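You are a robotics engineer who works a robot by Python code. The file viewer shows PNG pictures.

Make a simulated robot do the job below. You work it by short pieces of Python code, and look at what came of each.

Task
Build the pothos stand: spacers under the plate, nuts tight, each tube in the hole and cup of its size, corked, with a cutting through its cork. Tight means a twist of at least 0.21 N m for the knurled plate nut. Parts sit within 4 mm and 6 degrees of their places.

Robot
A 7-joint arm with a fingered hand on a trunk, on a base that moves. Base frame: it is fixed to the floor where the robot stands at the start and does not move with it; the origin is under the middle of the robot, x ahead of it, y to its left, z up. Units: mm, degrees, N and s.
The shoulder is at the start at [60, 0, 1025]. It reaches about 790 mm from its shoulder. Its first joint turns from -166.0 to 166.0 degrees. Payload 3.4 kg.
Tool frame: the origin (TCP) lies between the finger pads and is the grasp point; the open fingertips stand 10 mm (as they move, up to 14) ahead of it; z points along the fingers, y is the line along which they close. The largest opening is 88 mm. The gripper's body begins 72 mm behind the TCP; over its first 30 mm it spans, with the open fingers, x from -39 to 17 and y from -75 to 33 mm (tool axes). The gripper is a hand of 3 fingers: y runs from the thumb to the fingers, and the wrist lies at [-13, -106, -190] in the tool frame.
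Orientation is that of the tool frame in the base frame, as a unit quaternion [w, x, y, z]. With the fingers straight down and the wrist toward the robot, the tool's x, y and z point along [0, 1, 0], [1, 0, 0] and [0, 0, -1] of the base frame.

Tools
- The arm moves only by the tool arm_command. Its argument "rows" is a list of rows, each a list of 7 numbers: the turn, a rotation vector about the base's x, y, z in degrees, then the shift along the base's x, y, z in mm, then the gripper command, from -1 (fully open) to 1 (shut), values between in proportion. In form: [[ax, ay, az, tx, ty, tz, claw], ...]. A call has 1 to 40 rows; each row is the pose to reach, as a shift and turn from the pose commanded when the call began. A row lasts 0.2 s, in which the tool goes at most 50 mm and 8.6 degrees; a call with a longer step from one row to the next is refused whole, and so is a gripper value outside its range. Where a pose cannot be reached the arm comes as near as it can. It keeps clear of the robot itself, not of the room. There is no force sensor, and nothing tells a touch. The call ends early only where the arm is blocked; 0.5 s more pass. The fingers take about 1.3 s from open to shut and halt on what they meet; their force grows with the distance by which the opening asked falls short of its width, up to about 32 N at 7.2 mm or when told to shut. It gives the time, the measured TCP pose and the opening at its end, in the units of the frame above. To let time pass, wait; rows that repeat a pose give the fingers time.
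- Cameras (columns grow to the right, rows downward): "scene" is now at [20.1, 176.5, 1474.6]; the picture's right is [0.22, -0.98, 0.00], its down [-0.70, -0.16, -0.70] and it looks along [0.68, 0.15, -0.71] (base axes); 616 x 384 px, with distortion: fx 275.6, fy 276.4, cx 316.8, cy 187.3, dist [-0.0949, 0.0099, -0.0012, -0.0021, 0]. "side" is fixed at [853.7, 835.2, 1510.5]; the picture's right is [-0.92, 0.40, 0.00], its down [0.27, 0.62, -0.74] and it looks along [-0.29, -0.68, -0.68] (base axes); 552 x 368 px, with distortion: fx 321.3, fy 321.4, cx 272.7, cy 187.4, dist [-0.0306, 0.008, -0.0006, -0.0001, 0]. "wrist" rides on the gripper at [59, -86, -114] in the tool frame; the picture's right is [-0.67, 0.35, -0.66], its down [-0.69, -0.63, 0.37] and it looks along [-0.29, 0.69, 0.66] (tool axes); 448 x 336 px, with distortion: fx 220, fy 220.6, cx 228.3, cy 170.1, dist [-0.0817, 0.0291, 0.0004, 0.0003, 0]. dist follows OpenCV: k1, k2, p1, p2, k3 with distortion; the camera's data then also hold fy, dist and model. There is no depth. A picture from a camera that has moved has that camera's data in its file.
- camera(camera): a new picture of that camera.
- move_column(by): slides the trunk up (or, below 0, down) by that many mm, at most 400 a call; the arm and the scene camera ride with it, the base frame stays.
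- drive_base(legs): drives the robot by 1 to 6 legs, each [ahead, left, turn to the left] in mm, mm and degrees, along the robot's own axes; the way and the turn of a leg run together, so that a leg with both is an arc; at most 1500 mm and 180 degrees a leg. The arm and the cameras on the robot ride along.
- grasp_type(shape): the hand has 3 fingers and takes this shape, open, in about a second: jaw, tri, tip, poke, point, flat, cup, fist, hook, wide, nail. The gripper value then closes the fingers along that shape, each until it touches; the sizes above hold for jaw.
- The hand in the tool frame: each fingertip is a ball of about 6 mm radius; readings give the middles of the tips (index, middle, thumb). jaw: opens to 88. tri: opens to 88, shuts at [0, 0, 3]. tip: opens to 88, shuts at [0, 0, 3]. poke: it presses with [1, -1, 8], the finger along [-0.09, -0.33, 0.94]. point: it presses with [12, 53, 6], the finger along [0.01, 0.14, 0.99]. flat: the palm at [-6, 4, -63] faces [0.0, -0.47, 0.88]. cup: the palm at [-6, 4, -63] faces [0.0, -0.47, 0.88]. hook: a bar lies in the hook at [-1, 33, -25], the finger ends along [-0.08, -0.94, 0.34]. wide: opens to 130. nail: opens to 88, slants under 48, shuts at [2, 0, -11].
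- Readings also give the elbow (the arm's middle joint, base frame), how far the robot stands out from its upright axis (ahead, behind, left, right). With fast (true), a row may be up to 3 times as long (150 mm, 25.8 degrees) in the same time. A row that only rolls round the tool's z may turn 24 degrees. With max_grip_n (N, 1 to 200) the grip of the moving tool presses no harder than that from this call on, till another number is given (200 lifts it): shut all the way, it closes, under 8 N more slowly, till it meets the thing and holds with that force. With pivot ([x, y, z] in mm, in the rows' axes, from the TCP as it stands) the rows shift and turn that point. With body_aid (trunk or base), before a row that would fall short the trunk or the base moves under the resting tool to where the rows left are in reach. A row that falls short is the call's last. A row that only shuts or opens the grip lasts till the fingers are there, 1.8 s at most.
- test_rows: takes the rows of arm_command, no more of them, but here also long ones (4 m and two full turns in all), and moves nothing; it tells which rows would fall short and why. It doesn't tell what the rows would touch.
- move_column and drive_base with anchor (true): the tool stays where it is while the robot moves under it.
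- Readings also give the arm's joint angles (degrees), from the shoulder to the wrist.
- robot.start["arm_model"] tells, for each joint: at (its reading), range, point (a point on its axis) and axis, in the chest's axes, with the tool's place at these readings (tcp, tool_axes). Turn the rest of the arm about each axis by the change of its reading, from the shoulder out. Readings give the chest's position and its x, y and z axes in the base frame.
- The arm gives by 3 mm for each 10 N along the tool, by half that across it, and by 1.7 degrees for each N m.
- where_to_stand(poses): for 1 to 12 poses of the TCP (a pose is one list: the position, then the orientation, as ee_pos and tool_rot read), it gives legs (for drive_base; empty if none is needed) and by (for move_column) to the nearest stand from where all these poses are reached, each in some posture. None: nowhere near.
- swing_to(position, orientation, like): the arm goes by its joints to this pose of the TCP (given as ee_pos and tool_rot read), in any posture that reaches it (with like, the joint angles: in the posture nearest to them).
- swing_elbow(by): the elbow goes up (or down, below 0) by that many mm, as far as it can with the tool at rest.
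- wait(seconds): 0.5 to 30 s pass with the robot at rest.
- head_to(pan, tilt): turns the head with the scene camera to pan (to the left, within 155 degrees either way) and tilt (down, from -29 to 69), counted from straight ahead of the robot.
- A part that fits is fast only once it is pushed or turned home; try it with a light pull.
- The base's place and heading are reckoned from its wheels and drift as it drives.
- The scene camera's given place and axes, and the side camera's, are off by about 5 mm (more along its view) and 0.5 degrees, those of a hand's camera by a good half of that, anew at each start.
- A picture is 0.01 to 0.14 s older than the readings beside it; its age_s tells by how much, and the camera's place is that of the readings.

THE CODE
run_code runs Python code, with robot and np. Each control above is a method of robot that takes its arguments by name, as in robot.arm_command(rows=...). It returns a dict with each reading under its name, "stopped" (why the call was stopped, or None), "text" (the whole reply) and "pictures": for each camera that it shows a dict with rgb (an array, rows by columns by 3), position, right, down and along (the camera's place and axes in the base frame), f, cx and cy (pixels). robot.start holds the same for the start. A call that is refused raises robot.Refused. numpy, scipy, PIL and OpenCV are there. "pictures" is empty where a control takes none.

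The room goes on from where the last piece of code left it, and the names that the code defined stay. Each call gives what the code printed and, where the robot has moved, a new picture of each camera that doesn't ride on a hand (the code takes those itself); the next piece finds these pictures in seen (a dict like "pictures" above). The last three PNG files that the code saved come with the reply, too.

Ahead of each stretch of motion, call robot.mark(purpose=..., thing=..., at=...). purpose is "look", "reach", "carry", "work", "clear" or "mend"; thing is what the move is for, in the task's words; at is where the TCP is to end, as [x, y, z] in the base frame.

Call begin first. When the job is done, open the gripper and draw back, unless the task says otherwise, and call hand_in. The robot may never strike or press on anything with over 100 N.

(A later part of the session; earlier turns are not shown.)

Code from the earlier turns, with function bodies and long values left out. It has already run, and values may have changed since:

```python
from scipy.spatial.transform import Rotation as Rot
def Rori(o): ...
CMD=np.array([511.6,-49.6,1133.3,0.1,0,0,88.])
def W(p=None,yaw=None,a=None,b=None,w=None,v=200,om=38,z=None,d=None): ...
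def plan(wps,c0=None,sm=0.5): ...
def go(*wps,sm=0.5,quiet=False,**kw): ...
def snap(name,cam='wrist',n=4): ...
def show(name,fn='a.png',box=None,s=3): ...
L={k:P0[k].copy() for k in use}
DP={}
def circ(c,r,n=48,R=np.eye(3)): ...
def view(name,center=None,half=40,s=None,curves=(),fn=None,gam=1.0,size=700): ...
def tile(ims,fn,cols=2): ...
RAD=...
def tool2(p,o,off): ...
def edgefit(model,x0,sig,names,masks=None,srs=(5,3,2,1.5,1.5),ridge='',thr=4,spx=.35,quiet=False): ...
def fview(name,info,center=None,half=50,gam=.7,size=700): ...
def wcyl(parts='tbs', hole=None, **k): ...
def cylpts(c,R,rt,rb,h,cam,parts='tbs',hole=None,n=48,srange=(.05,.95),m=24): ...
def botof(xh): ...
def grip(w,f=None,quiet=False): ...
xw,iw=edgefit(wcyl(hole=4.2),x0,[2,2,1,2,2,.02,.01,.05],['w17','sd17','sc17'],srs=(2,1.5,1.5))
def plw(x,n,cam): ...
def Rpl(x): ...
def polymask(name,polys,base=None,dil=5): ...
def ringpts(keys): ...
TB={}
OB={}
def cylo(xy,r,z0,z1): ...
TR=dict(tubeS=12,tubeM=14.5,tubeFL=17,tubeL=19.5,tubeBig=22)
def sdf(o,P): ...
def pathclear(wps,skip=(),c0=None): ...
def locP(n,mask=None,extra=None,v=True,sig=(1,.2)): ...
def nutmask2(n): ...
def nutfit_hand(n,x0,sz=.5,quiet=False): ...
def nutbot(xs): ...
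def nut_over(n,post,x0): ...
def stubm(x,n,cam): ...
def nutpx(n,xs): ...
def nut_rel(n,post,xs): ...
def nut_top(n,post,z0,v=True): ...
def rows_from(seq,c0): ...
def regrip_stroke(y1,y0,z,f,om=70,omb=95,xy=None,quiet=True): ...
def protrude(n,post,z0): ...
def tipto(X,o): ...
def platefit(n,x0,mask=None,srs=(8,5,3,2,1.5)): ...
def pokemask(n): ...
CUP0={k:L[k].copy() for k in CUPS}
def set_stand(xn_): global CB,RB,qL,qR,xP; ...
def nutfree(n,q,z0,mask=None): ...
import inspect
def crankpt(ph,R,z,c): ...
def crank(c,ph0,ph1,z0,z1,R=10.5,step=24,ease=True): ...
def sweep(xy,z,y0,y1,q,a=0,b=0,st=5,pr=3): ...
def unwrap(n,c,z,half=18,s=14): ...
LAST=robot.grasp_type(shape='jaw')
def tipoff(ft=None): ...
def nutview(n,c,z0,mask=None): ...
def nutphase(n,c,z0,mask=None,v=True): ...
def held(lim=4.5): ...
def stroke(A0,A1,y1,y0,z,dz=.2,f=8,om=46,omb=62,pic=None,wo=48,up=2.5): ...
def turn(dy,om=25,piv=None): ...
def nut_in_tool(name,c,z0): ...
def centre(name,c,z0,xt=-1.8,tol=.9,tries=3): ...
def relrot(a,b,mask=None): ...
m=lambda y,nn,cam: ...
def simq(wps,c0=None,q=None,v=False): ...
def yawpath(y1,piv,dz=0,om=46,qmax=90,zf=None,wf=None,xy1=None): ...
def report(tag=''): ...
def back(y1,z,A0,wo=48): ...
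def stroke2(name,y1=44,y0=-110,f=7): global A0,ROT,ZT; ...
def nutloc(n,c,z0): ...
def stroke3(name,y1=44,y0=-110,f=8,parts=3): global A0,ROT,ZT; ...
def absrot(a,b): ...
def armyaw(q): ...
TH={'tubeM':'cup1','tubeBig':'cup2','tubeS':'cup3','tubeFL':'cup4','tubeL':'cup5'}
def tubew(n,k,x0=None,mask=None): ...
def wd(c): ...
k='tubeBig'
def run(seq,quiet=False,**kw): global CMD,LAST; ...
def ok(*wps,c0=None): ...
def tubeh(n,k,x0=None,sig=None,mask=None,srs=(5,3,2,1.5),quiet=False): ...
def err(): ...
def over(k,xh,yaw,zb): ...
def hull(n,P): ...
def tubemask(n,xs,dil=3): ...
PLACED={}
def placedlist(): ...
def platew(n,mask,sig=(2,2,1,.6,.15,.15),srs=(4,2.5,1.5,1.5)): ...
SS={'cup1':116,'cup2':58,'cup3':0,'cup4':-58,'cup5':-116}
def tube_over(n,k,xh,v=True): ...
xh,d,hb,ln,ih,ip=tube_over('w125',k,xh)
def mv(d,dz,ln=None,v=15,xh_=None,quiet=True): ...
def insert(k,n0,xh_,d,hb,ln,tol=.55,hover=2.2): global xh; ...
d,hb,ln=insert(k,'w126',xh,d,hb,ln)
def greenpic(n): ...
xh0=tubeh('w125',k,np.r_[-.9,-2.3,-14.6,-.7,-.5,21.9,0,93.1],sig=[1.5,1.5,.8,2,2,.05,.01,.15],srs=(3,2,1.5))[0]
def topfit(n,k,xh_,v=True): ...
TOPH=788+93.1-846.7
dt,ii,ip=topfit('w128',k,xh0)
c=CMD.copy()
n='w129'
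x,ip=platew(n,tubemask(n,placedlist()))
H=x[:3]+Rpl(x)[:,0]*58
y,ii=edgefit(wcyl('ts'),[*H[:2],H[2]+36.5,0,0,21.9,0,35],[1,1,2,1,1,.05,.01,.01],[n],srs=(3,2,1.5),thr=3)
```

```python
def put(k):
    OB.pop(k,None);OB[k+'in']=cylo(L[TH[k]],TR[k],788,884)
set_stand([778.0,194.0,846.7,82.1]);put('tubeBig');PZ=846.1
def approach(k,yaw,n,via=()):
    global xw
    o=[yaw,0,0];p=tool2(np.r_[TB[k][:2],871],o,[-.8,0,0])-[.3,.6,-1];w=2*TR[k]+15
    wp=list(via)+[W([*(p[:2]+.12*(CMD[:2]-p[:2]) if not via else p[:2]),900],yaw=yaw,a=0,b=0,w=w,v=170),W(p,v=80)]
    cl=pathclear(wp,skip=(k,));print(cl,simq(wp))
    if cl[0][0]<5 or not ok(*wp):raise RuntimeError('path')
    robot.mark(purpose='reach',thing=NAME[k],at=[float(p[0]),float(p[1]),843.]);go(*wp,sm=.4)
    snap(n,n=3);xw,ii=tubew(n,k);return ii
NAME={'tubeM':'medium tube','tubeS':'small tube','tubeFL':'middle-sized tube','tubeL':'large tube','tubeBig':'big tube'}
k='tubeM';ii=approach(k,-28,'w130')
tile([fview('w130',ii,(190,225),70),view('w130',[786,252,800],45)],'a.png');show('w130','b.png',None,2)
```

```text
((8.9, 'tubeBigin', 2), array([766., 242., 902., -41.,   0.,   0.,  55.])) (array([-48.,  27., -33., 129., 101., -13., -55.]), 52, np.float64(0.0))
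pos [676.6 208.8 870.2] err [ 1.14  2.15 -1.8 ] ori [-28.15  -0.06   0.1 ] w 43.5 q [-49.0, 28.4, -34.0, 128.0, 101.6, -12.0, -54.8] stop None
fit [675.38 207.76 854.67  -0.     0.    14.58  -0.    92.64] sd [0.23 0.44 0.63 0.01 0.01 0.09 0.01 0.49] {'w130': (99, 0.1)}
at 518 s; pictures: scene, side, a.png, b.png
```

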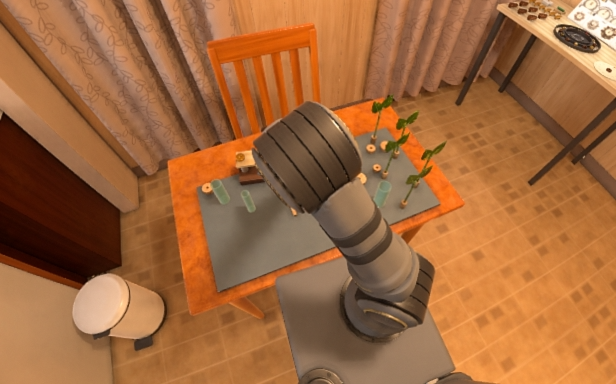

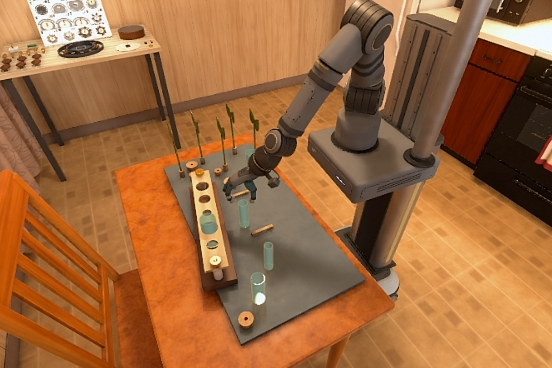

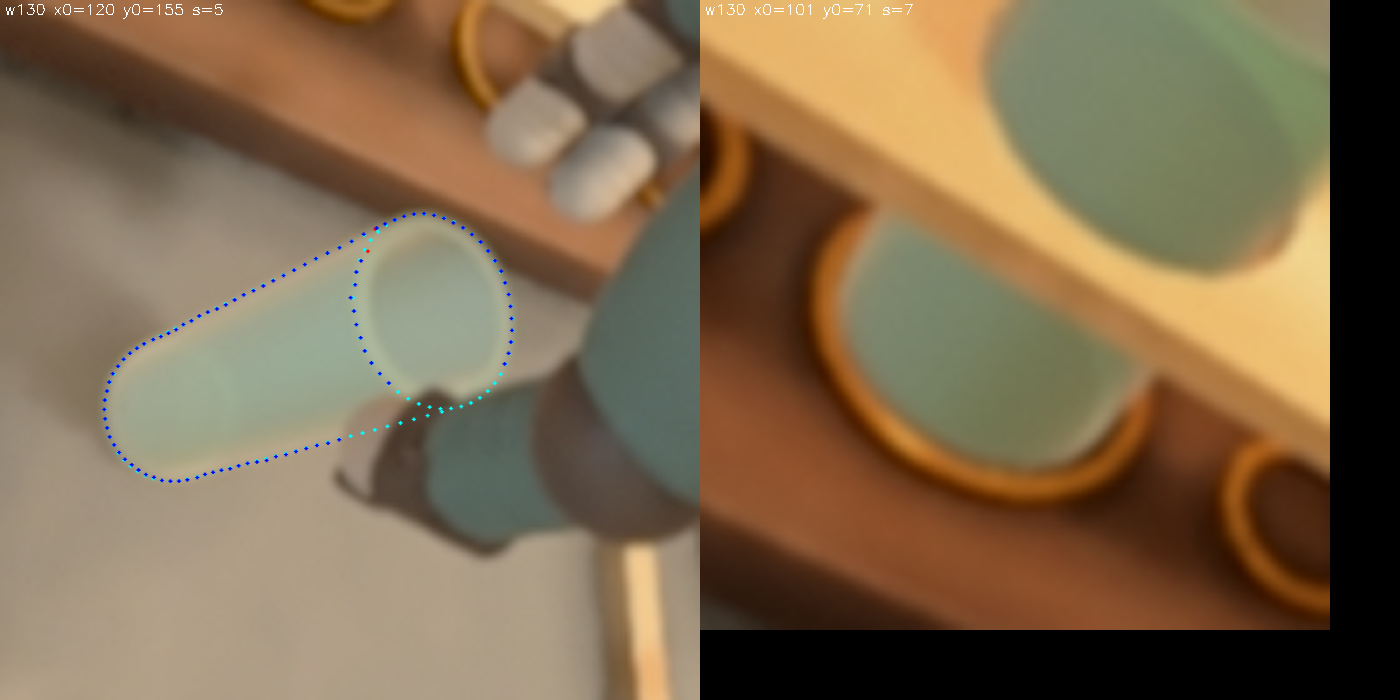

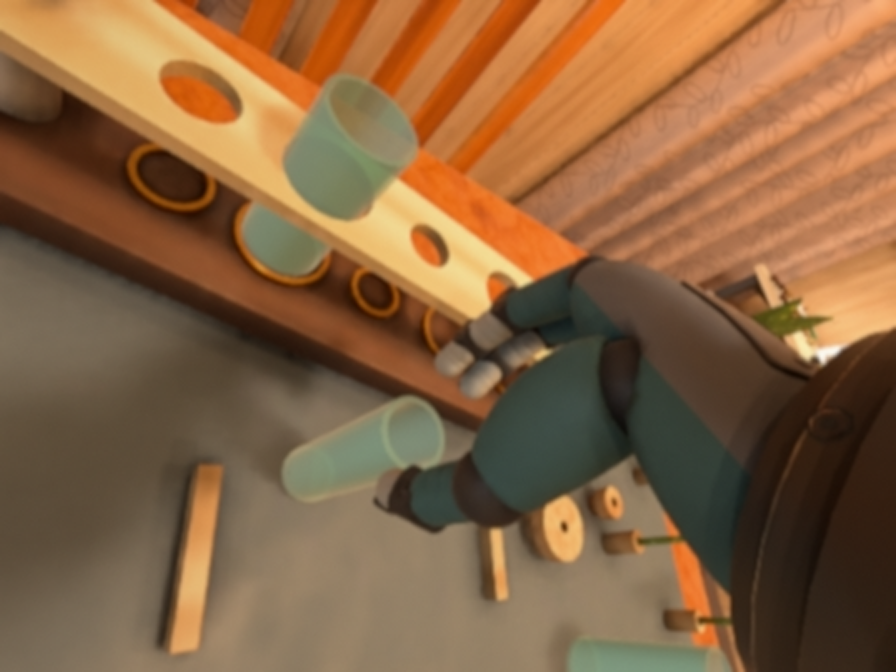

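```python
def pick(k,n,f,xt=-.8):
    global xh
    X=np.r_[xw[:2],xw[2]-13];p=tool2(X,CMD[3:6],[xt,0,0])-err()*[.7,.7,.5]
    go(W([p[0],p[1],860],v=50),W(p,w=2*TR[k]+10,v=50),sm=.3,quiet=True)
    for i in range(3):
        R=Rori(CMD[3:6]);ih=R.T@(xw[:3]-np.array(LAST['ee_pos']));print('tube in tool',ih.round(1))
        if abs(ih[0]-xt)<1.2 and abs(ih[1])<2.5 or i==2:break
        q=CMD.copy();q[:3]+=R@[(ih[0]-xt)*.8,ih[1]*.6,0];run([q],quiet=True)
    grip(0,f);print(tipoff());H=L[TH[k]]
    robot.mark(purpose='carry',thing=NAME[k],at=[float(H[0]),float(H[1]),870.])
    go(W(d=[0,0,25],v=70),sm=.3,quiet=True);print(LAST['fingertips'],tipoff());snap(n,n=1)
    xh,ii=tubeh(n,k,np.r_[ih[0],-1,ih[2]-.5,0,0,xw[5],0,93.1],sig=[2,2,1.2,3,3,.1,.01,.3]);t=tipoff()
    if abs(xh[0]+1)>2.5 or np.hypot(xh[3],xh[4])>5 or abs(t[2]-TR[k]-3.5)>2:raise RuntimeError('hold')
    return ii
def carry(k,yaw,n,via=()):
    global xh,d,hb,ln
    p,o=over(k,xh,yaw,PZ+11.5);p=p-[.2,.3,-1.2]
    wp=list(via)+[W(p+[0,0,10],*o,v=170),W(p,v=60)];cl=pathclear(wp,skip=(k,));print(cl,simq(wp),tubeclear(wp,k))
    if cl[0][0]<5 or tubeclear(wp,k)[0]<6 or not ok(*wp):raise RuntimeError('path')
    go(*wp,sm=.45);print(LAST['fingertips'],tipoff());snap(n,n=3);xh,d,hb,ln,ih,ip=tube_over(n,k,xh);return ih,ip
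def tubeclear(wp,k,xh_=None,r=None):
    xh_=xh if xh_ is None else xh_;r=TR[k] if r is None else r;seq=np.vstack([[CMD],plan(wp,sm=.45)]);fine=np.vstack([np.linspace(a,b,4)[1:] for a,b in zip(seq[:-1],seq[1:])])
    P=np.vstack([circ(xh_[:3]+(botof(xh_)-xh_[:3])*u,r,n=16) for u in(0,.25,.5,.75,1)]);best=(1e9,)
    for c in fine:
        Pw=P@Rori(c[3:6]).T+c[:3]
        for kk,o in OB.items():
            if kk==k:continue
            v=sdf(o,Pw).min()
            if v<best[0]:best=(round(float(v),1),kk,c[:3].round(0))
    return best
i1=pick(k,'w131',7)
ih,ip=carry(k,-30,'w132',via=[W([CMD[0]+3,CMD[1]+15,925],v=130),W([725,305,948],v=170)])
tile([fview('w131',i1,(195,222),70),fview('w132',ih,(185,225),70)],'a.png')
```

```text
tube in tool [  2.7   0.  -12.8]
tube in tool [ -0.9  -1.5 -13. ]
grip 22.8 [[5.0, 15.9, 3.6], [-8.4, 17.4, 3.2], [0.5, -17.9, 1.4]]
[-3.6 -0.2 18.2]
[[5.0, 15.9, 3.6], [-9.1, 17.4, 3.0], [0.5, -17.9, 1.4]] [-3.8 -0.1 18.3]
fit [ -3.43  -0.21 -14.98   0.8    0.84  14.6   -0.    93.12] sd [0.35 0.55 0.64 0.21 0.12 0.08 0.01 0.29] {'w131': (82, 0.12)}
((49.6, 'tubeBigin', 5), array([796., 311., 937., -30.,  -1.,  -1.,   0.])) (array([-35.,  40., -12.,  86., 142., -40., -97.]), 44, np.float64(0.0)) (11.8, 'plate', array([796., 311., 937.]))
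pos [795.8 312.4 936.8] err [ 0.09  1.23 -0.09] ori [-30.15  -0.82  -0.87] w 22.6 q [-34.3, 39.9, -11.9, 85.4, 141.6, -40.0, -97.2] stop None
[[5.0, 15.9, 3.6], [-9.1, 17.4, 3.0], [0.5, -17.9, 1.4]] [-3.8 -0.1 18.3]
w132 hole [793.7 310.5 848.2] plate [777.9 195.6 847.6  82.2  -0.1  -0.3] 212 | off [ 0.96 -1.17] bottom over plate 10.0 lean [-0.  -0.3] in hand [ -3.8   0.3 -14.4   1.    1.1]
at 525 s; pictures: scene, side, a.png
```

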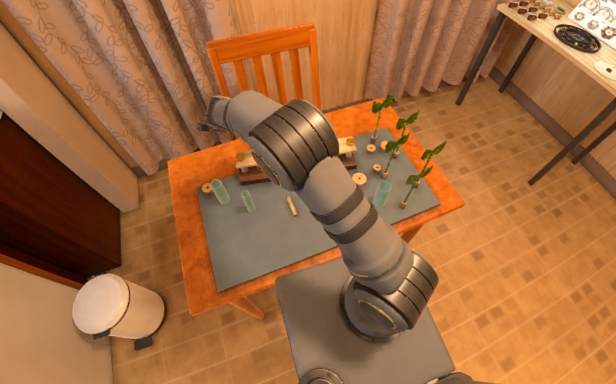

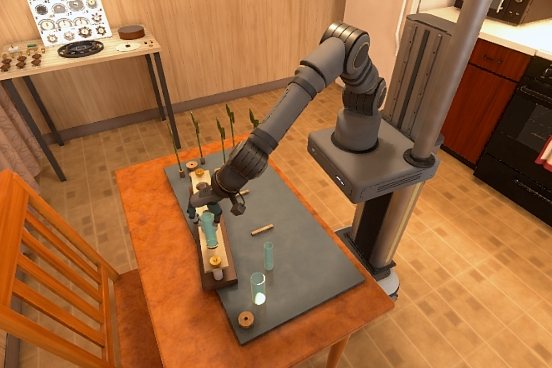

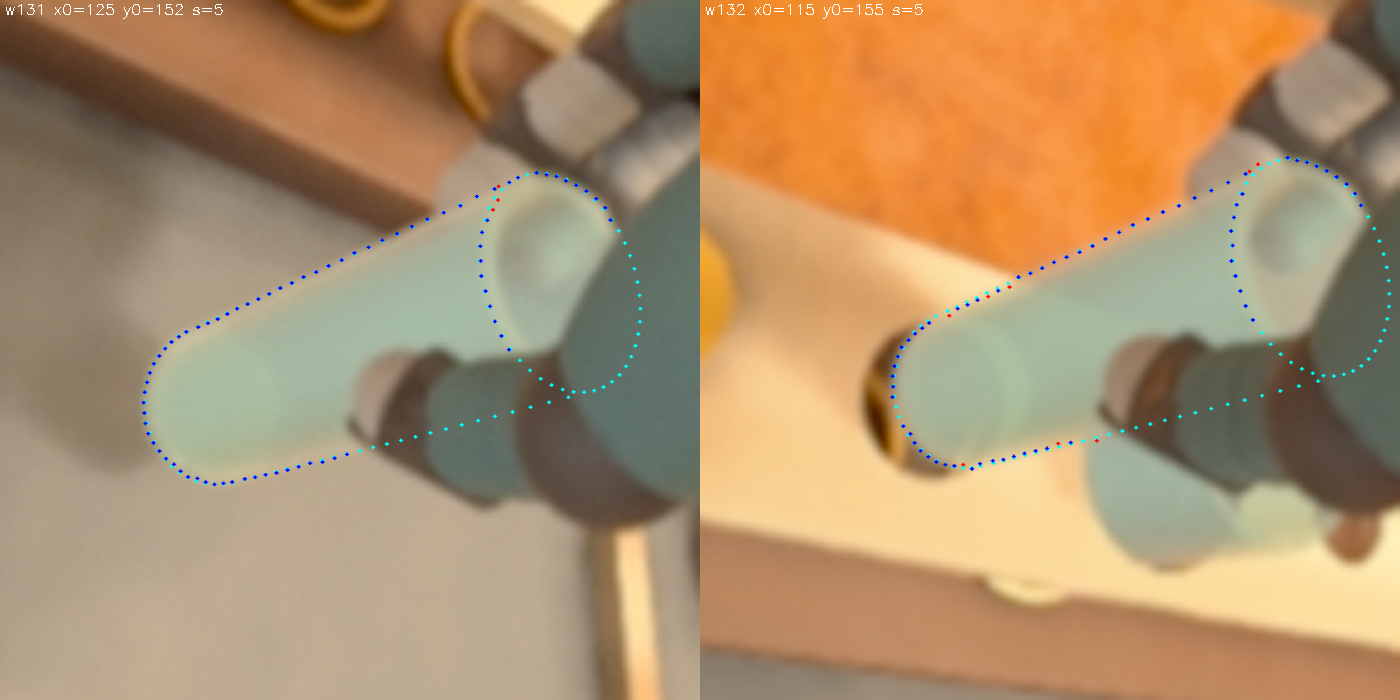

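```python
TOPH=37.0
def enter(k,n,depth=6):
    global xh0,dt
    xh0=xh.copy();w1=mv(d,3.5-hb,ln,v=20);w2=mv(d,-depth-hb,ln,v=16);go(w1,w2,sm=.3,quiet=True)
    snap(n,n=2);dt,ii,ip=topfit(n,k,xh0);print('expected top',round(xh0[7]-depth,1),LAST['fingertips']);return ii
def seat(k,n,n2):
    global dt
    go(W(d=[-dt[0]*.8,-dt[1]*.8,-8],v=22),W(d=[0,0,TOPH+8-dt[2]+8],v=40),sm=.3,quiet=True);snap(n,n=2);dt,i1,ip=topfit(n,k,xh0)
    go(W(d=[-dt[0]*.6,-dt[1]*.6,-2.5],v=12),W(d=[0,0,TOPH-dt[2]-.7+2.5],v=16),sm=.2,quiet=True);snap(n2,n=2);dt,i2,ip=topfit(n2,k,xh0);return i2
ii=enter(k,'w133');snap('sd133','side',n=2)
tile([fview('w133',ii,(195,222),60),view('sd133',[*L[TH[k]][:2],850],20)],'a.png')
```

```text
w133 top-hole [-0.2 -0.7 86.8] in hand [ -3.9   0.4 -14.4] play [ 0.1 -0.5] hole [794.3 311.2 847.6] 208 err [ 0.9  1.8 -1.5]
expected top 87.2 [[5.0, 15.9, 3.6], [-9.1, 17.4, 3.0], [0.5, -17.9, 1.4]]
at 527 s; pictures: scene, side, a.png
```

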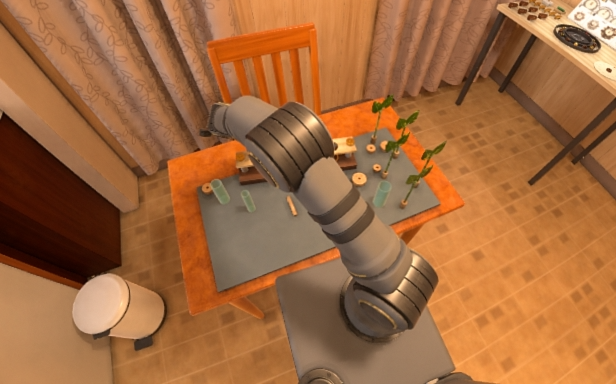

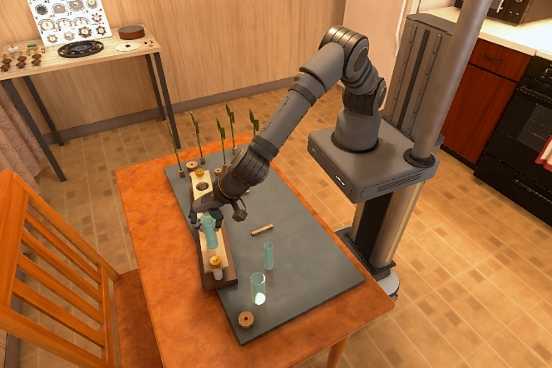

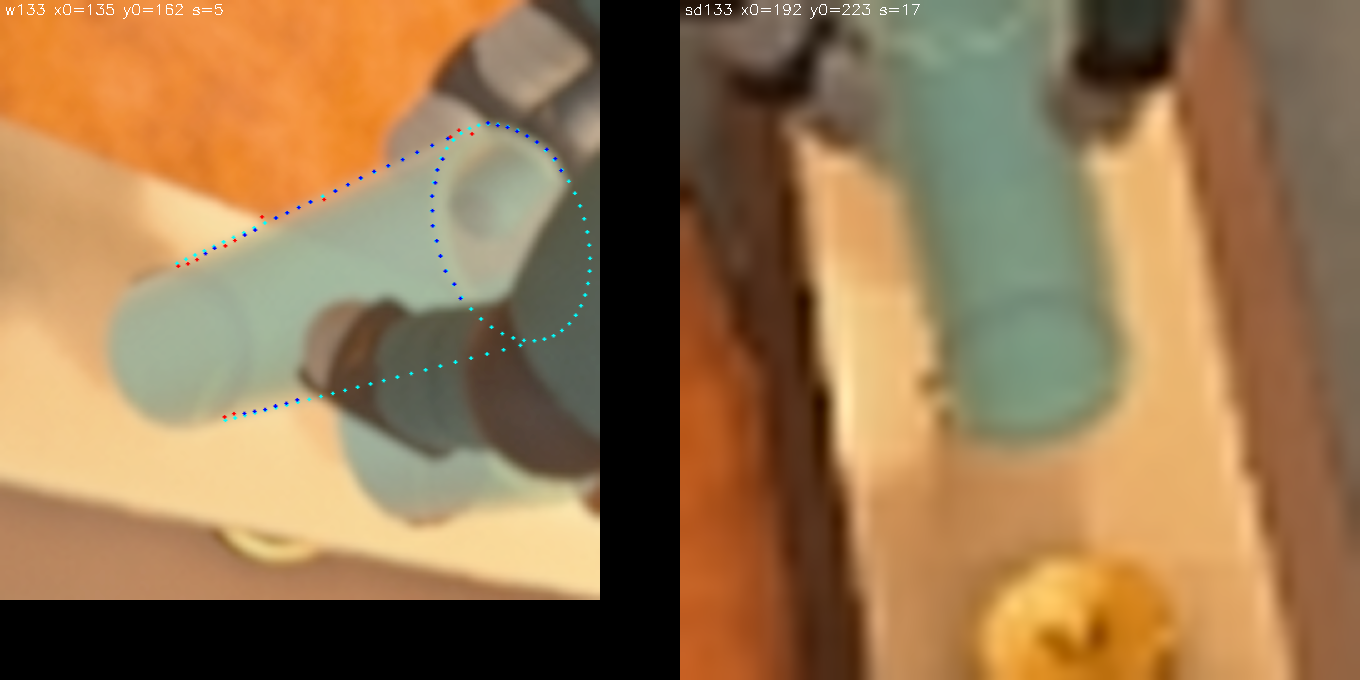

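```python
def release(k,z=905):
    robot.mark(purpose='clear',thing=NAME[k],at=[float(CMD[0]),float(CMD[1]),float(z)])
    c=CMD.copy();c[6]=2*TR[k]+13;c[2]+=1;PLACED[k]=2;put(k);return [c]+list(plan([W(z=z,a=0,b=0,v=80)],c,sm=.3))
ii=seat(k,'w134','w135')
if dt[2]<38.8:
    run(release(k));snap('w136',n=2)
    n='w136';x,ip=platew(n,tubemask(n,placedlist()));H=x[:3]+Rpl(x)[:,0]*SS[TH[k]]
    y,i2=edgefit(wcyl('ts'),[*H[:2],H[2]+37,0,0,TR[k],0,35],[1,1,2,1,1,.05,.01,.01],[n],srs=(3,2,1.5),thr=3,quiet=True);print('top over hole',y[:3]-H)
    tile([fview('w135',ii,(205,215),55),fview(n,i2,(190,225),70)],'a.png')
```

```text
w134 top-hole [-0.3 -0.9 44. ] in hand [ -4.1  -0.2 -15. ] play [0.4 0. ] hole [792.8 309.9 849. ] 165 err [ 0.3 -1.3 -1.1]
w135 top-hole [ 0.  -0.9 37.1] in hand [ -3.7  -0.4 -15.3] play [-0.  -0.3] hole [791.8 310.5 848.4] 155 err [-1.  -1.  -0.8]
pos [795.4 313.4 902.8] err [ 0.26 -0.48 -2.2 ] ori [-30.1    0.21  -0.14] w 41.2 q [-34.5, 43.6, -12.5, 86.2, 141.2, -35.9, -94.3] stop None
top over hole [-0.03 -0.7  38.84]
at 531 s; pictures: scene, side, a.png
```

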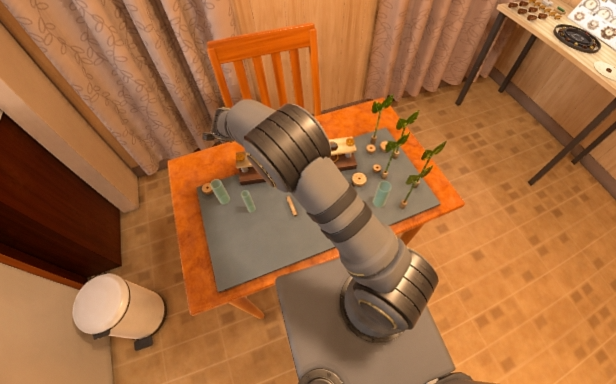

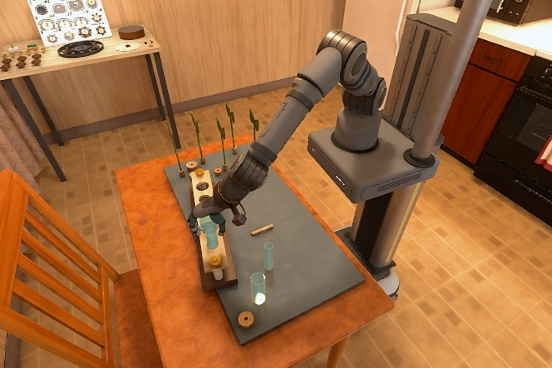

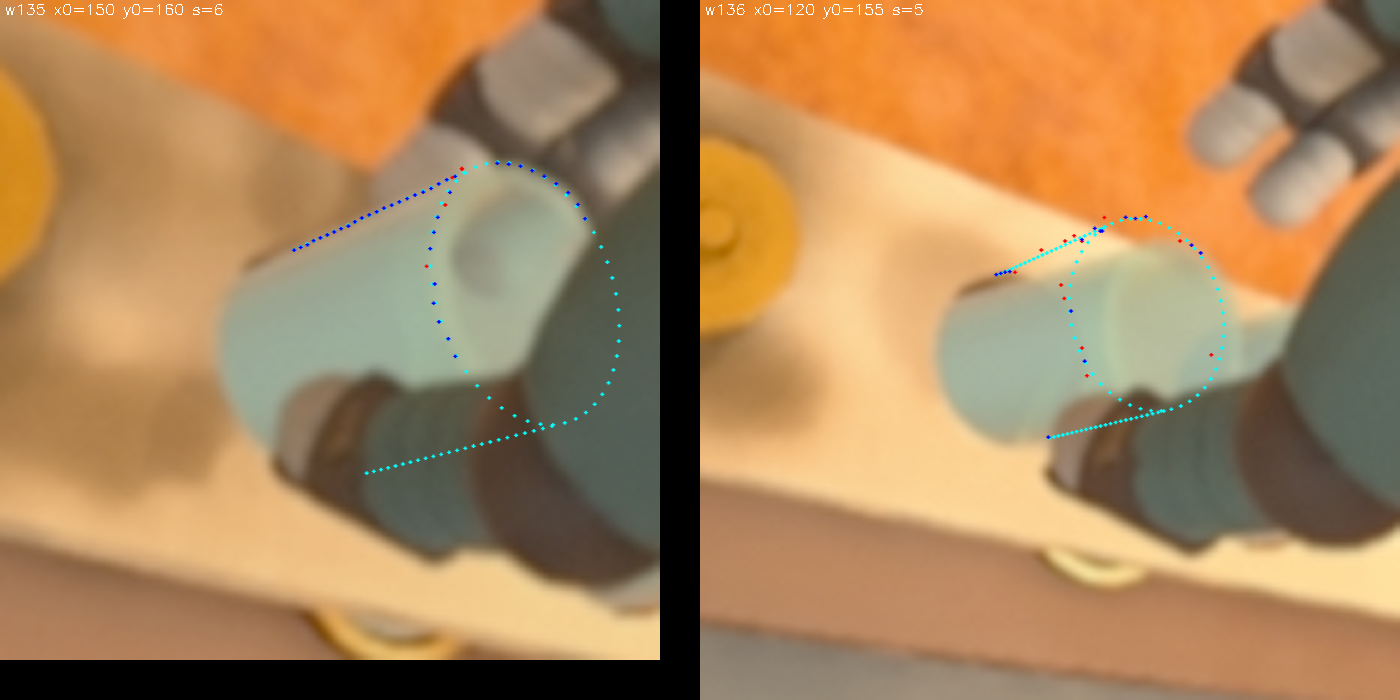

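```python
k='tubeS';ii=approach(k,-15,'w137')
n='w137';x,ip=platew(n,tubemask(n,placedlist()));print(x)
def standing(n,ks,x):
    out={};ims=[]
    for kk in ks:
        H=x[:3]+Rpl(x)[:,0]*SS[TH[kk]]
        y,i2=edgefit(wcyl('us'),[*H[:2],H[2]+37,0,0,TR[kk],0,35],[.6,.6,3,.8,.8,.05,.01,.01],[n],srs=(4,3,2,1.5),thr=3,quiet=True);print(kk,'top over hole',(y[:3]-H).round(1),len(i2[n]['e']));ims.append(fview(n,i2,H+[0,0,-5],55))
    return ims
tile([fview('w137',ii,(190,225),70)]+standing(n,['tubeM','tubeBig'],x),'a.png');show('w137','b.png',None,2)
```

```text
((8.6, 'tubeMin', 5), array([758., 332., 903., -25.,   0.,   0.,  41.])) (array([-58.,  33., -21., 114., 123., -23., -71.]), 32, np.float64(0.0))
pos [666.3 375.7 868.8] err [-0.11  0.32 -3.2 ] ori [-15.27  -0.16   0.02] w 39.8 q [-58.2, 33.5, -20.7, 114.7, 121.6, -22.9, -69.6] stop None
fit [667.21 375.28 854.54   0.    -0.    12.12   0.    92.4 ] sd [0.34 0.39 0.64 0.01 0.01 0.08 0.01 0.51] {'w137': (110, 0.11)}
[777.25 195.28 847.03  82.17  -0.1   -0.07]
tubeM top over hole [-1.2 -1.9 39. ] 37
tubeBig top over hole [ 0.  0. 37.] 0
at 533 s; pictures: scene, side, a.png, b.png
```

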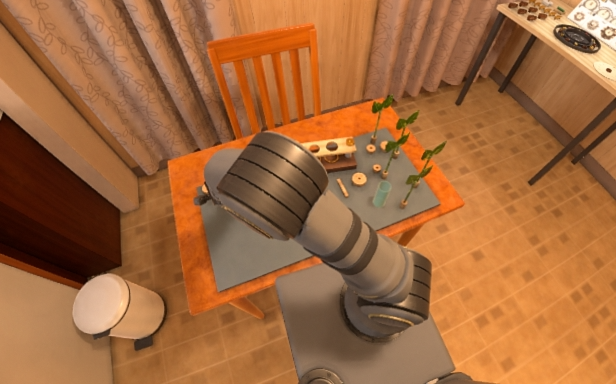

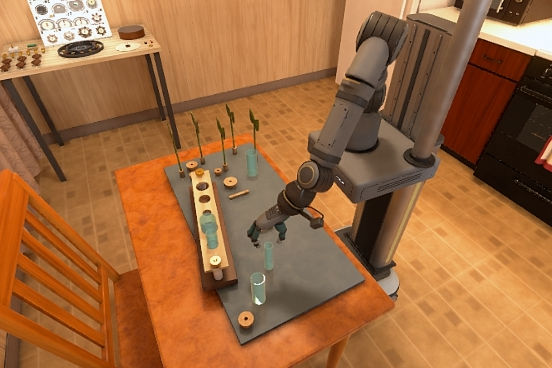

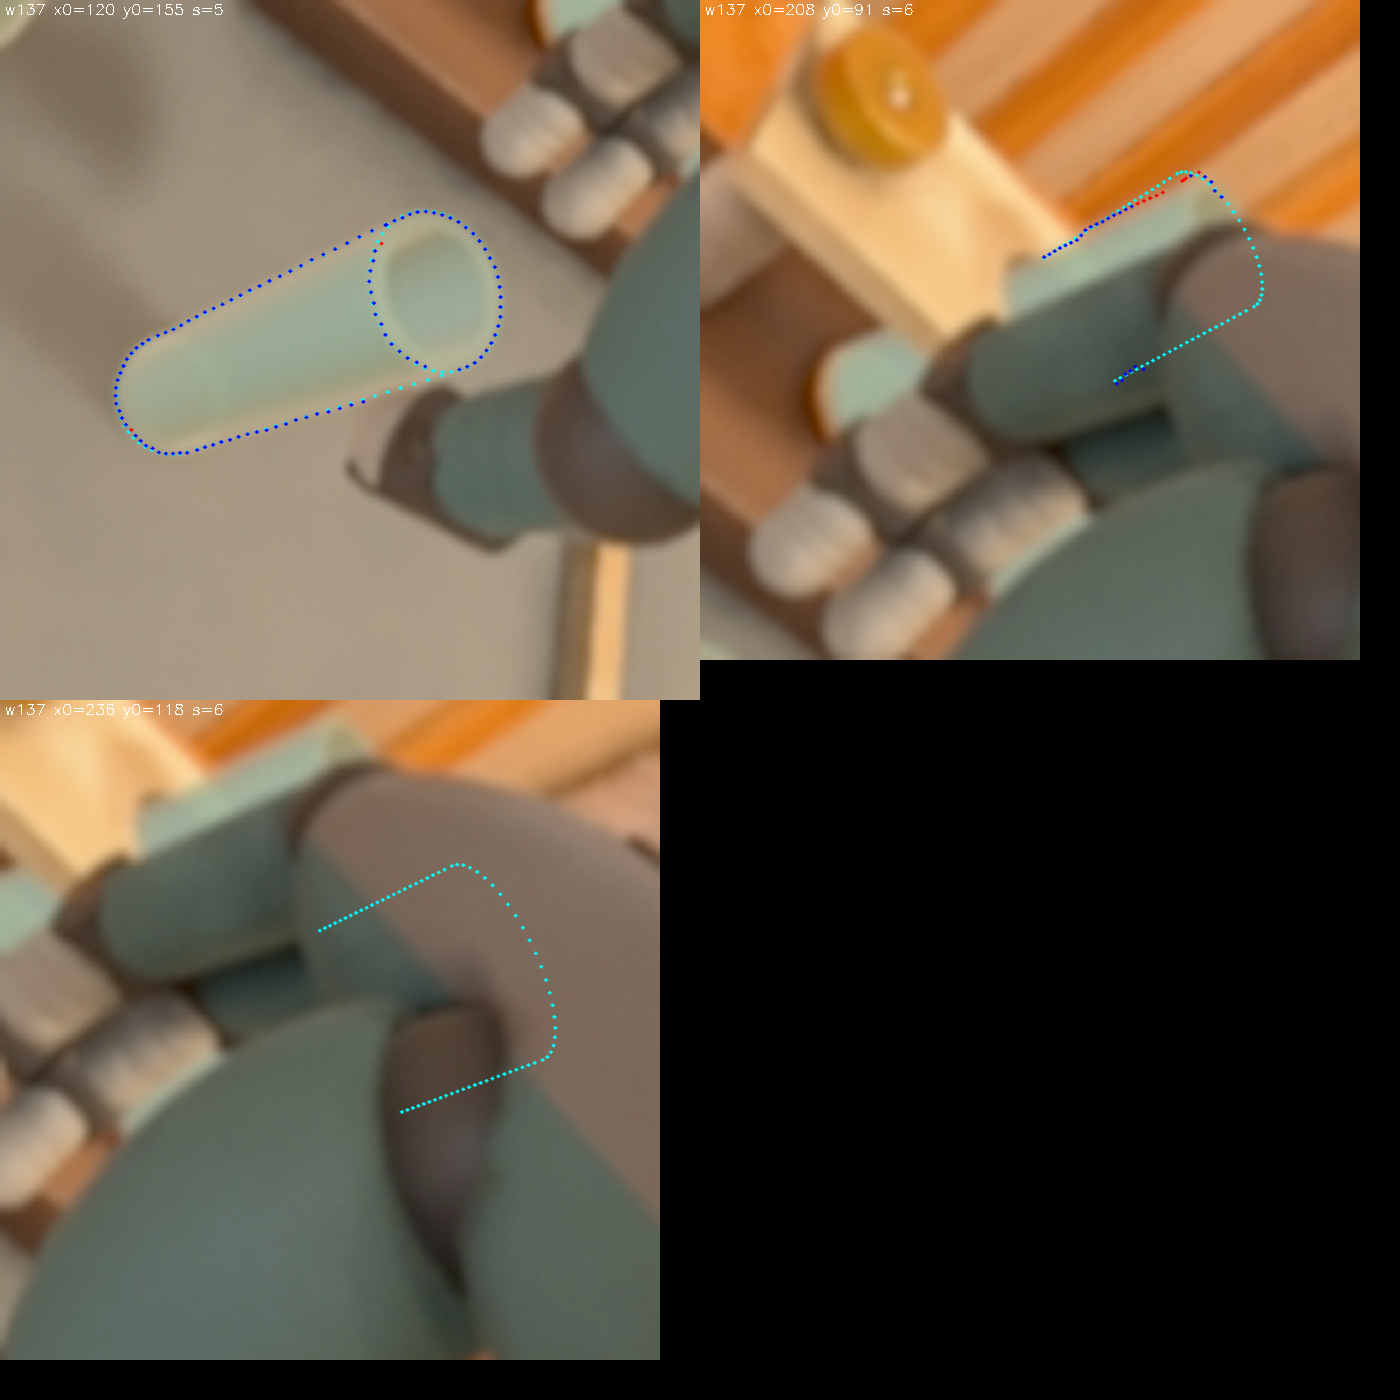

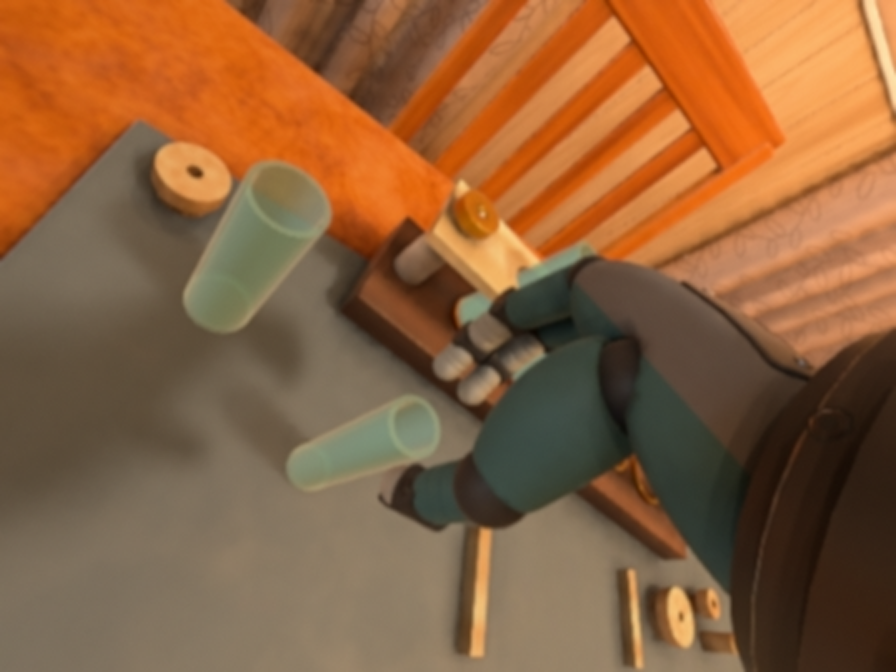

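```python
print(RAD)
snap('sd137','side',n=5);snap('w137',n=5)
H1=np.r_[L['cup1'][:2],846.7];H2=np.r_[L['cup2'][:2],846.7]
def tubecur(H,r,top,name):
    return [circ(H+[0,0,top],r),circ(H,r+.6)]
tile([view('sd137',H1+[0,0,15],18,curves=tubecur(H1,14.5,37,'sd137')+tubecur(H2,22,37,'sd137')),view('sd137',H1+[0,0,15],18),view('w137',(236,152),22,curves=[circ(np.r_[H1[:2],793],RAD['cup1']),circ(np.r_[H1[:2],793],14.5)]),view('w136',(200,222),50,curves=[circ(H1+[0,0,37],14.5),circ(H1,15.1),circ(np.r_[H1[:2],793],RAD['cup1'])])],'a.png')
```

```text
{'cup1': 17, 'cup2': 24.5, 'cup3': 14.5, 'cup4': 19.5, 'cup5': 22, 'h1': 20, 'h2': 17.5, 'h3': 12.4, 'h4': 22.5, 'h5': 14.9, 'spA': 11.15, 'spB': 11.15, 'nutA': 14, 'nutB': 14, 'corkBig': 23.3, 'corkL': 20.7, 'corkFL': 18.1, 'corkM': 15.6, 'corkS': 13.1, 'tubeBig': 20.5, 'tubeL': 18, 'tubeFL': 15.5, 'tubeM': 13, 'tubeS': 10.5}
at 533 s; pictures: a.png
```

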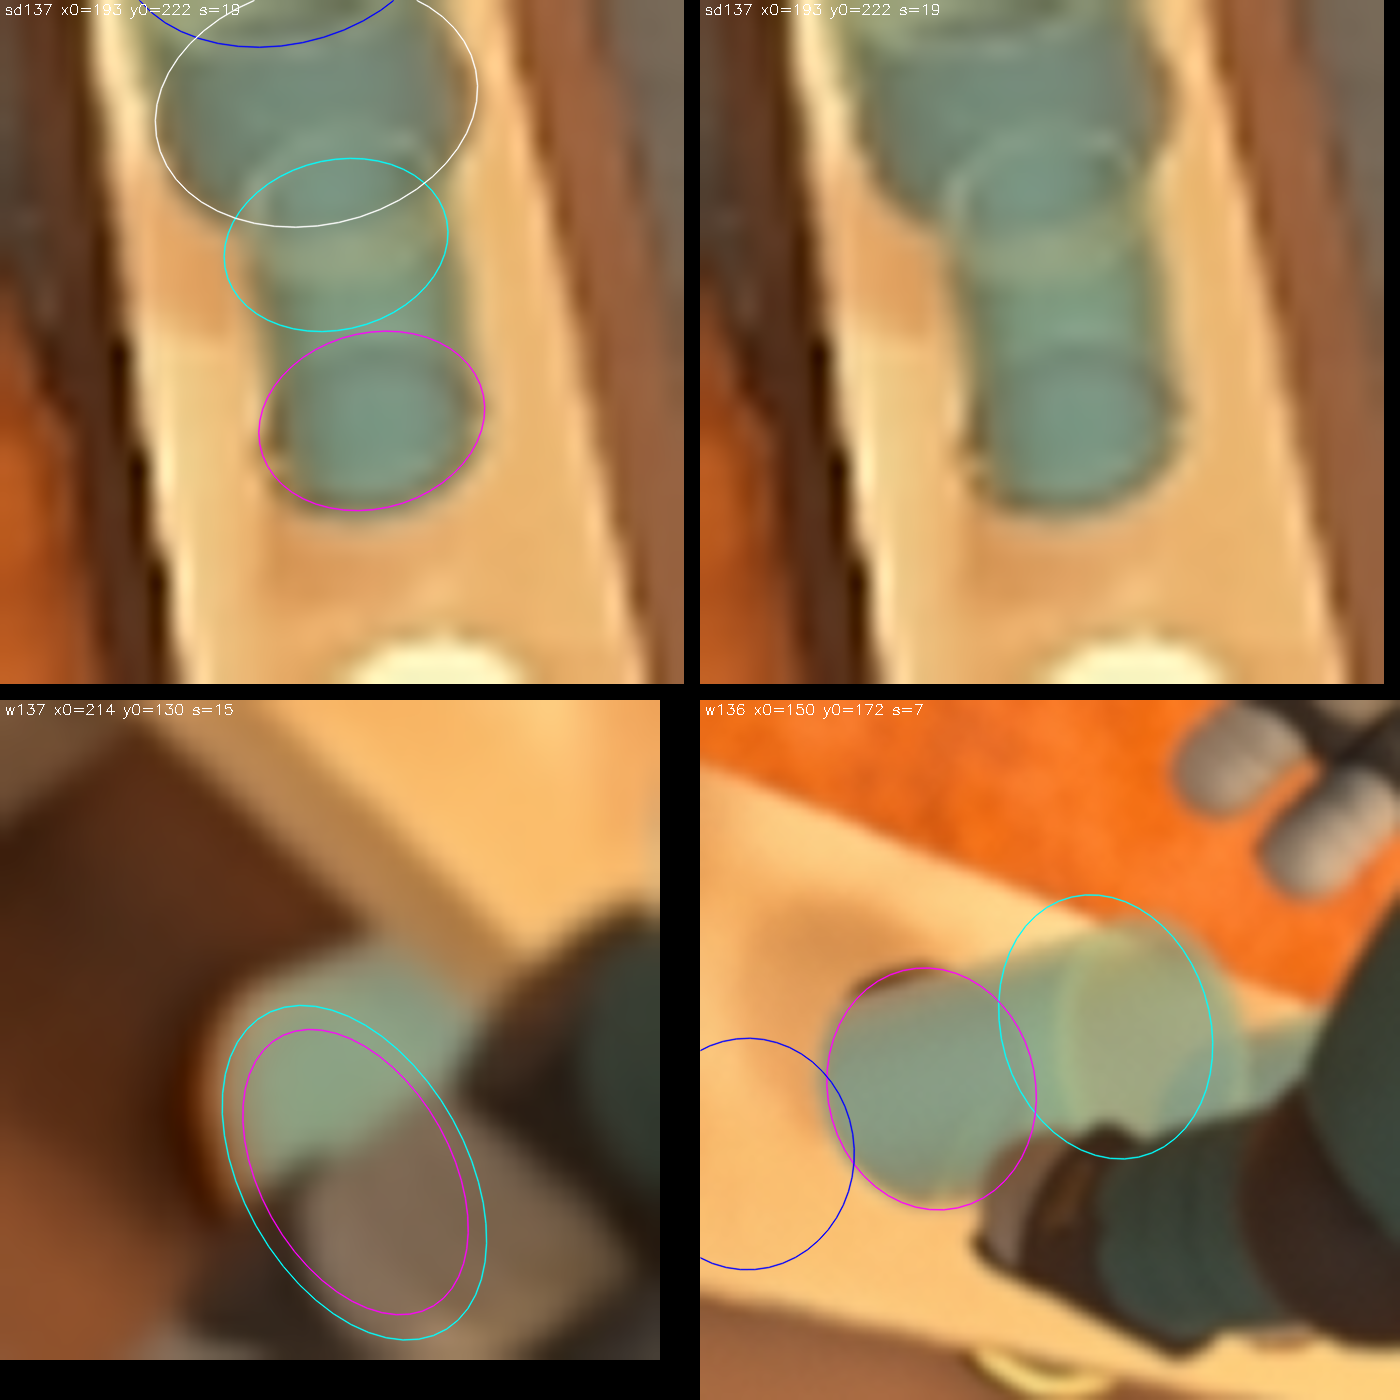

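```python
for n in('w136','w137','w130','w129','w135'):
    pl=[(np.r_[L[TH[kk]][:2],888],np.eye(3),TR[kk]+5,45) for kk in(['tubeM','tubeBig'] if n not in('w130','w129') else['tubeBig'])]
    e=locP(n,tubemask(n,pl),v=False,sig=(1.5,.2));print(n,DP[n].round(2))
def leanm(k):
    H=np.r_[L[TH[k]][:2],842.7]
    def m(y,nn,cam):
        Hm=H+[y[3],y[4],0];u=y[:3]-Hm;Rr=Rot.align_vectors([u],[[0,0,1]])[0].as_matrix();return cylpts(y[:3],Rr,TR[k],TR[k],np.linalg.norm(u)-5,cam,'ts' if nn[0]=='w' else 'us',srange=(.05,.9))
    return m
mk137=polymask('w137',[np.array([(236,152),(290,128),(330,135),(330,200),(225,200),(218,178)])],dil=1)
y,ii=edgefit(leanm('tubeM'),[H1[0]-3,H1[1]-4,884,0,0],[3,3,3,.5,.5],['w136','w137','sd137'],masks={'w137':mk137},srs=(4,3,2,1.5),thr=3);print('M top-hole',y[:3]-H1)
y2,i2=edgefit(leanm('tubeBig'),[H2[0],H2[1],884,0,0],[3,3,3,.5,.5],['w129','w130','sd129'],srs=(4,3,2,1.5),thr=3);print('Big top-hole',y2[:3]-H2)
tile([fview('w136',ii,(200,222),40),fview('w137',ii,(275,140),40),fview('sd137',ii,H1+[0,0,15],18),fview('w130',i2,(172,75),50)],'a.png')
```

```text
w136 [ 0.41 -1.6  -1.46 -0.23  0.11 -0.13]
w137 [ 0.68 -1.1  -0.06  0.    0.1  -0.03]
w130 [-0.53 -1.69  1.48 -0.    0.05 -0.08]
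w129 [-0.04  0.23  0.59  0.01  0.    0.04]
w135 [ 0.45 -1.01  0.72  0.04 -0.03  0.1 ]
fit [790.99 304.4  886.85  -1.32  -0.58] sd [0.18 0.25 0.32 0.25 0.31] {'w136': (54, 0.25), 'w137': (34, 0.84), 'sd137': (72, 0.24)}
M top-hole [-2.96 -4.5  40.15]
fit [786.96 251.67 884.39  -0.42   1.15] sd [0.09 0.09 0.1  0.15 0.17] {'w129': (55, 0.41), 'w130': (85, 0.28), 'sd129': (71, 0.4)}
Big top-hole [ 0.98  0.22 37.69]
at 533 s; pictures: a.png
```

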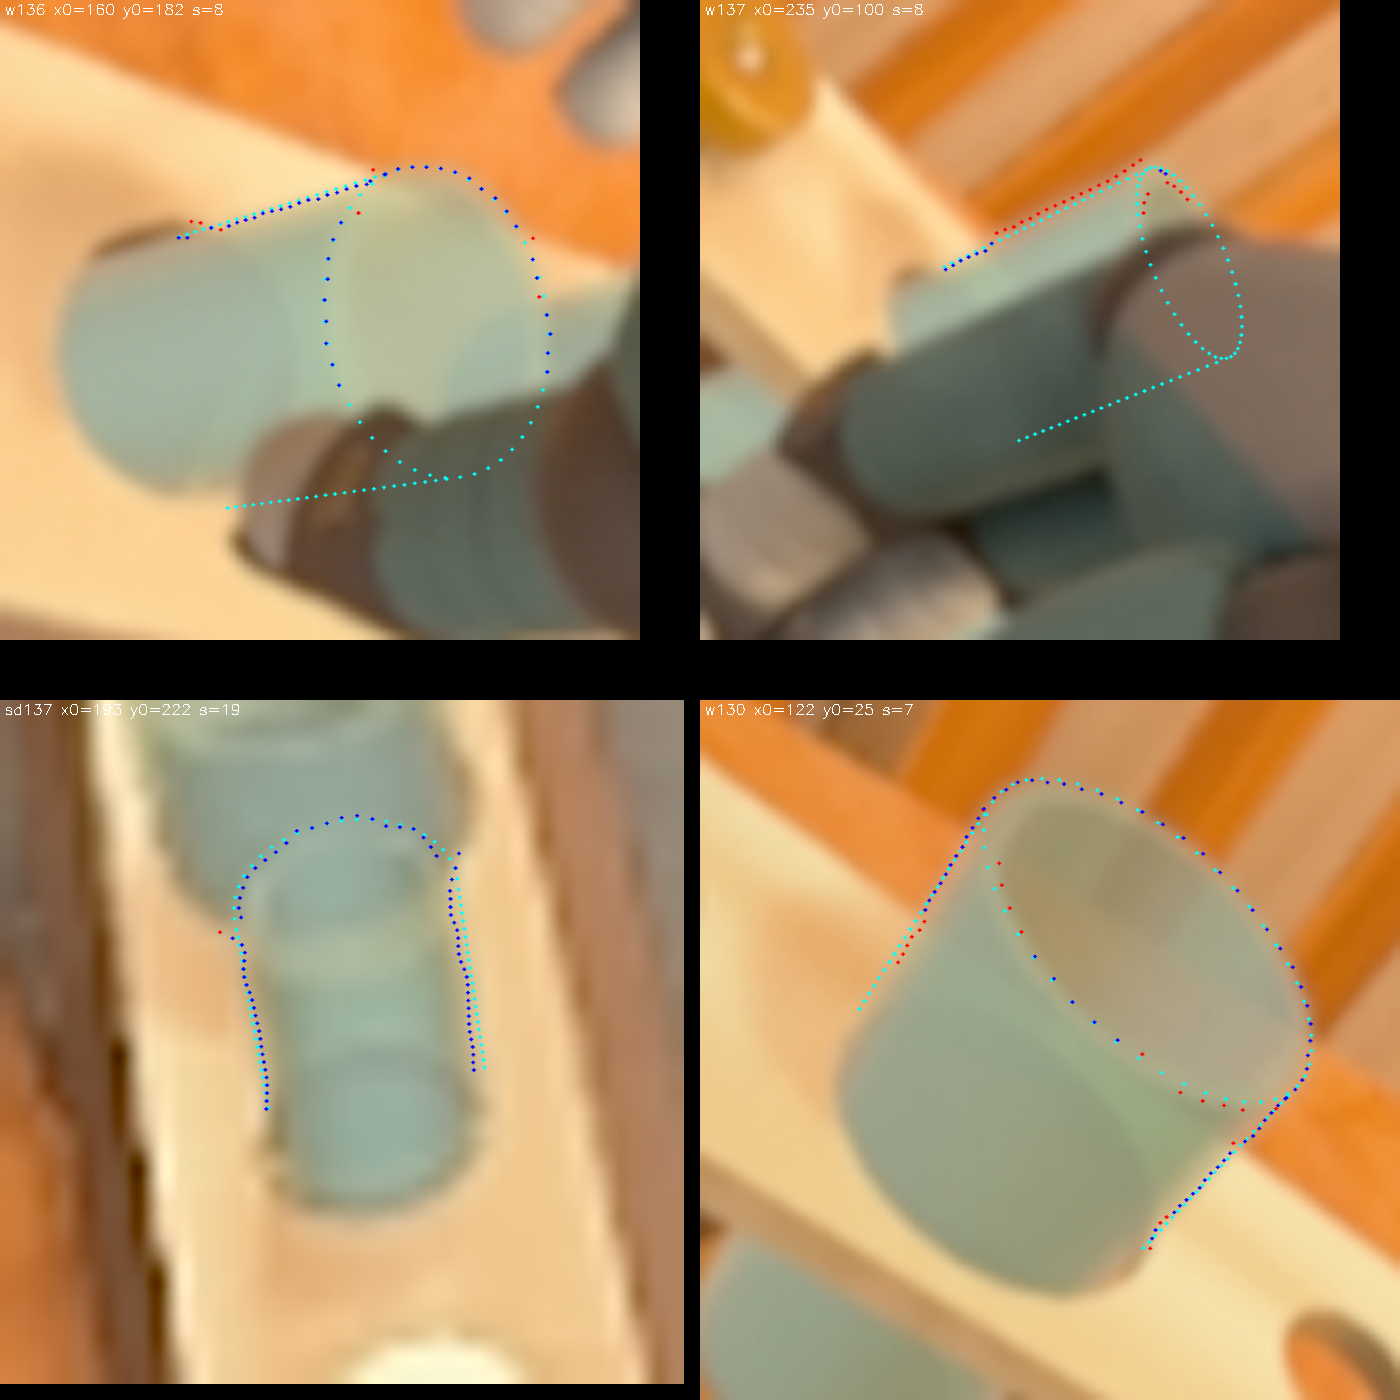

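```python
def release(k,z=905):
    robot.mark(purpose='clear',thing=NAME[k],at=[float(CMD[0]),float(CMD[1]),float(z)])
    grip(2*TR[k]+13,quiet=True);PLACED[k]=2;put(k);print('open',LAST['grip_width'])
    return plan([W(z=z,a=0,b=0,v=80)],sm=.3)
def pick(k,n,f,xt=-.8):
    global xh
    X=np.r_[xw[:2],xw[2]-13];p=tool2(X,CMD[3:6],[xt,0,0])-err()*[.7,.7,.5]
    go(W([p[0],p[1],860],v=50),W(p,w=2*TR[k]+10,v=50),sm=.3,quiet=True)
    for i in range(3):
        R=Rori(CMD[3:6]);ir=R.T@(xw[:3]-np.array(LAST['ee_pos']));snap(n+'o',n=1)
        x_,ii=tubeh(n+'o',k,np.r_[ir,0,0,xw[5],0,xw[7]],sig=[2,2,.7,.3,.3,.08,.01,.3],quiet=True);ih=x_[:3];print('tube in tool: reading',ir.round(1),'picture',ih.round(1))
        if abs(ih[0]-xt)<1.2 and abs(ih[1])<2.5 or i==2:break
        q=CMD.copy();q[:3]+=R@[(ih[0]-xt)*.75,ih[1]*.6,0];run([q],quiet=True)
    grip(0,f);print(tipoff());H=L[TH[k]]
    robot.mark(purpose='carry',thing=NAME[k],at=[float(H[0]),float(H[1]),870.])
    go(W(d=[0,0,25],v=70),sm=.3,quiet=True);print(LAST['fingertips'],tipoff());snap(n,n=1)
    xh,ii=tubeh(n,k,np.r_[ih[0],-1,ih[2]-.5,0,0,xw[5],0,93.1],sig=[2,2,1.2,3,3,.1,.01,.3]);t=tipoff()
    if abs(xh[0]+1)>2.8 or np.hypot(xh[3],xh[4])>5 or abs(t[2]-TR[k]-3.5)>2:raise RuntimeError('hold')
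    return ii
OB['tubeMin']=cylo(H1[:2]+[-2,-3],18,788,888);PLACED['tubeM']=5
i1=pick(k,'w138',6,xt=-.6)
ih,ip=carry(k,-25,'w139',via=[W([CMD[0]+5,CMD[1]-25,915],v=140),W([715,200,950],yaw=-25,v=180)])
tile([fview('w138',i1,(195,222),70),fview('w139',ih,(185,225),70)],'a.png')
```

```text
tube in tool: reading [ -1.6  -1.1 -14.2] picture [ -1.5  -1.9 -14.8]
grip 19.3 [[5.8, 13.1, 2.4], [-10.0, 14.6, 3.3], [0.2, -16.6, 1.8]]
[-3.5 -0.5 16.5]
[[5.1, 13.1, 3.8], [-10.0, 14.6, 3.3], [-0.5, -16.5, 2.1]] [-3.9 -0.5 16.3]
fit [ -1.95   1.08 -17.09   2.56  -1.64  12.15  -0.    93.12] sd [0.44 0.7  0.85 0.27 0.15 0.08 0.01 0.3 ] {'w138': (77, 0.15)}
((49.9, 'tubeBigin', 2), array([779., 196., 935., -25.,  -3.,   2.,   0.])) (array([ -28.,   29.,  -20.,  107.,  135.,  -18., -102.]), 24, np.float64(0.0)) (11.5, 'plate', array([779., 196., 935.]))
pos [776.5 194.8 932.2] err [-2.04 -1.25 -2.66] ori [-24.94  -2.45   1.29] w 18.7 q [-27.9, 28.9, -20.5, 106.8, 136.2, -17.4, -103.1] stop None
[[5.1, 13.1, 3.8], [-10.0, 14.6, 3.3], [-0.5, -16.5, 2.1]] [-3.9 -0.5 16.3]
w139 hole [776.9 194.7 848.1] plate [776.9 194.7 848.1  82.4  -0.2  -0.4] 143 | off [-1.14 -3.01] bottom over plate 6.9 lean [ 0.6 -0.6] in hand [ -3.    2.2 -15.2   3.3  -1. ]
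at 540 s; pictures: scene, side, a.png
```

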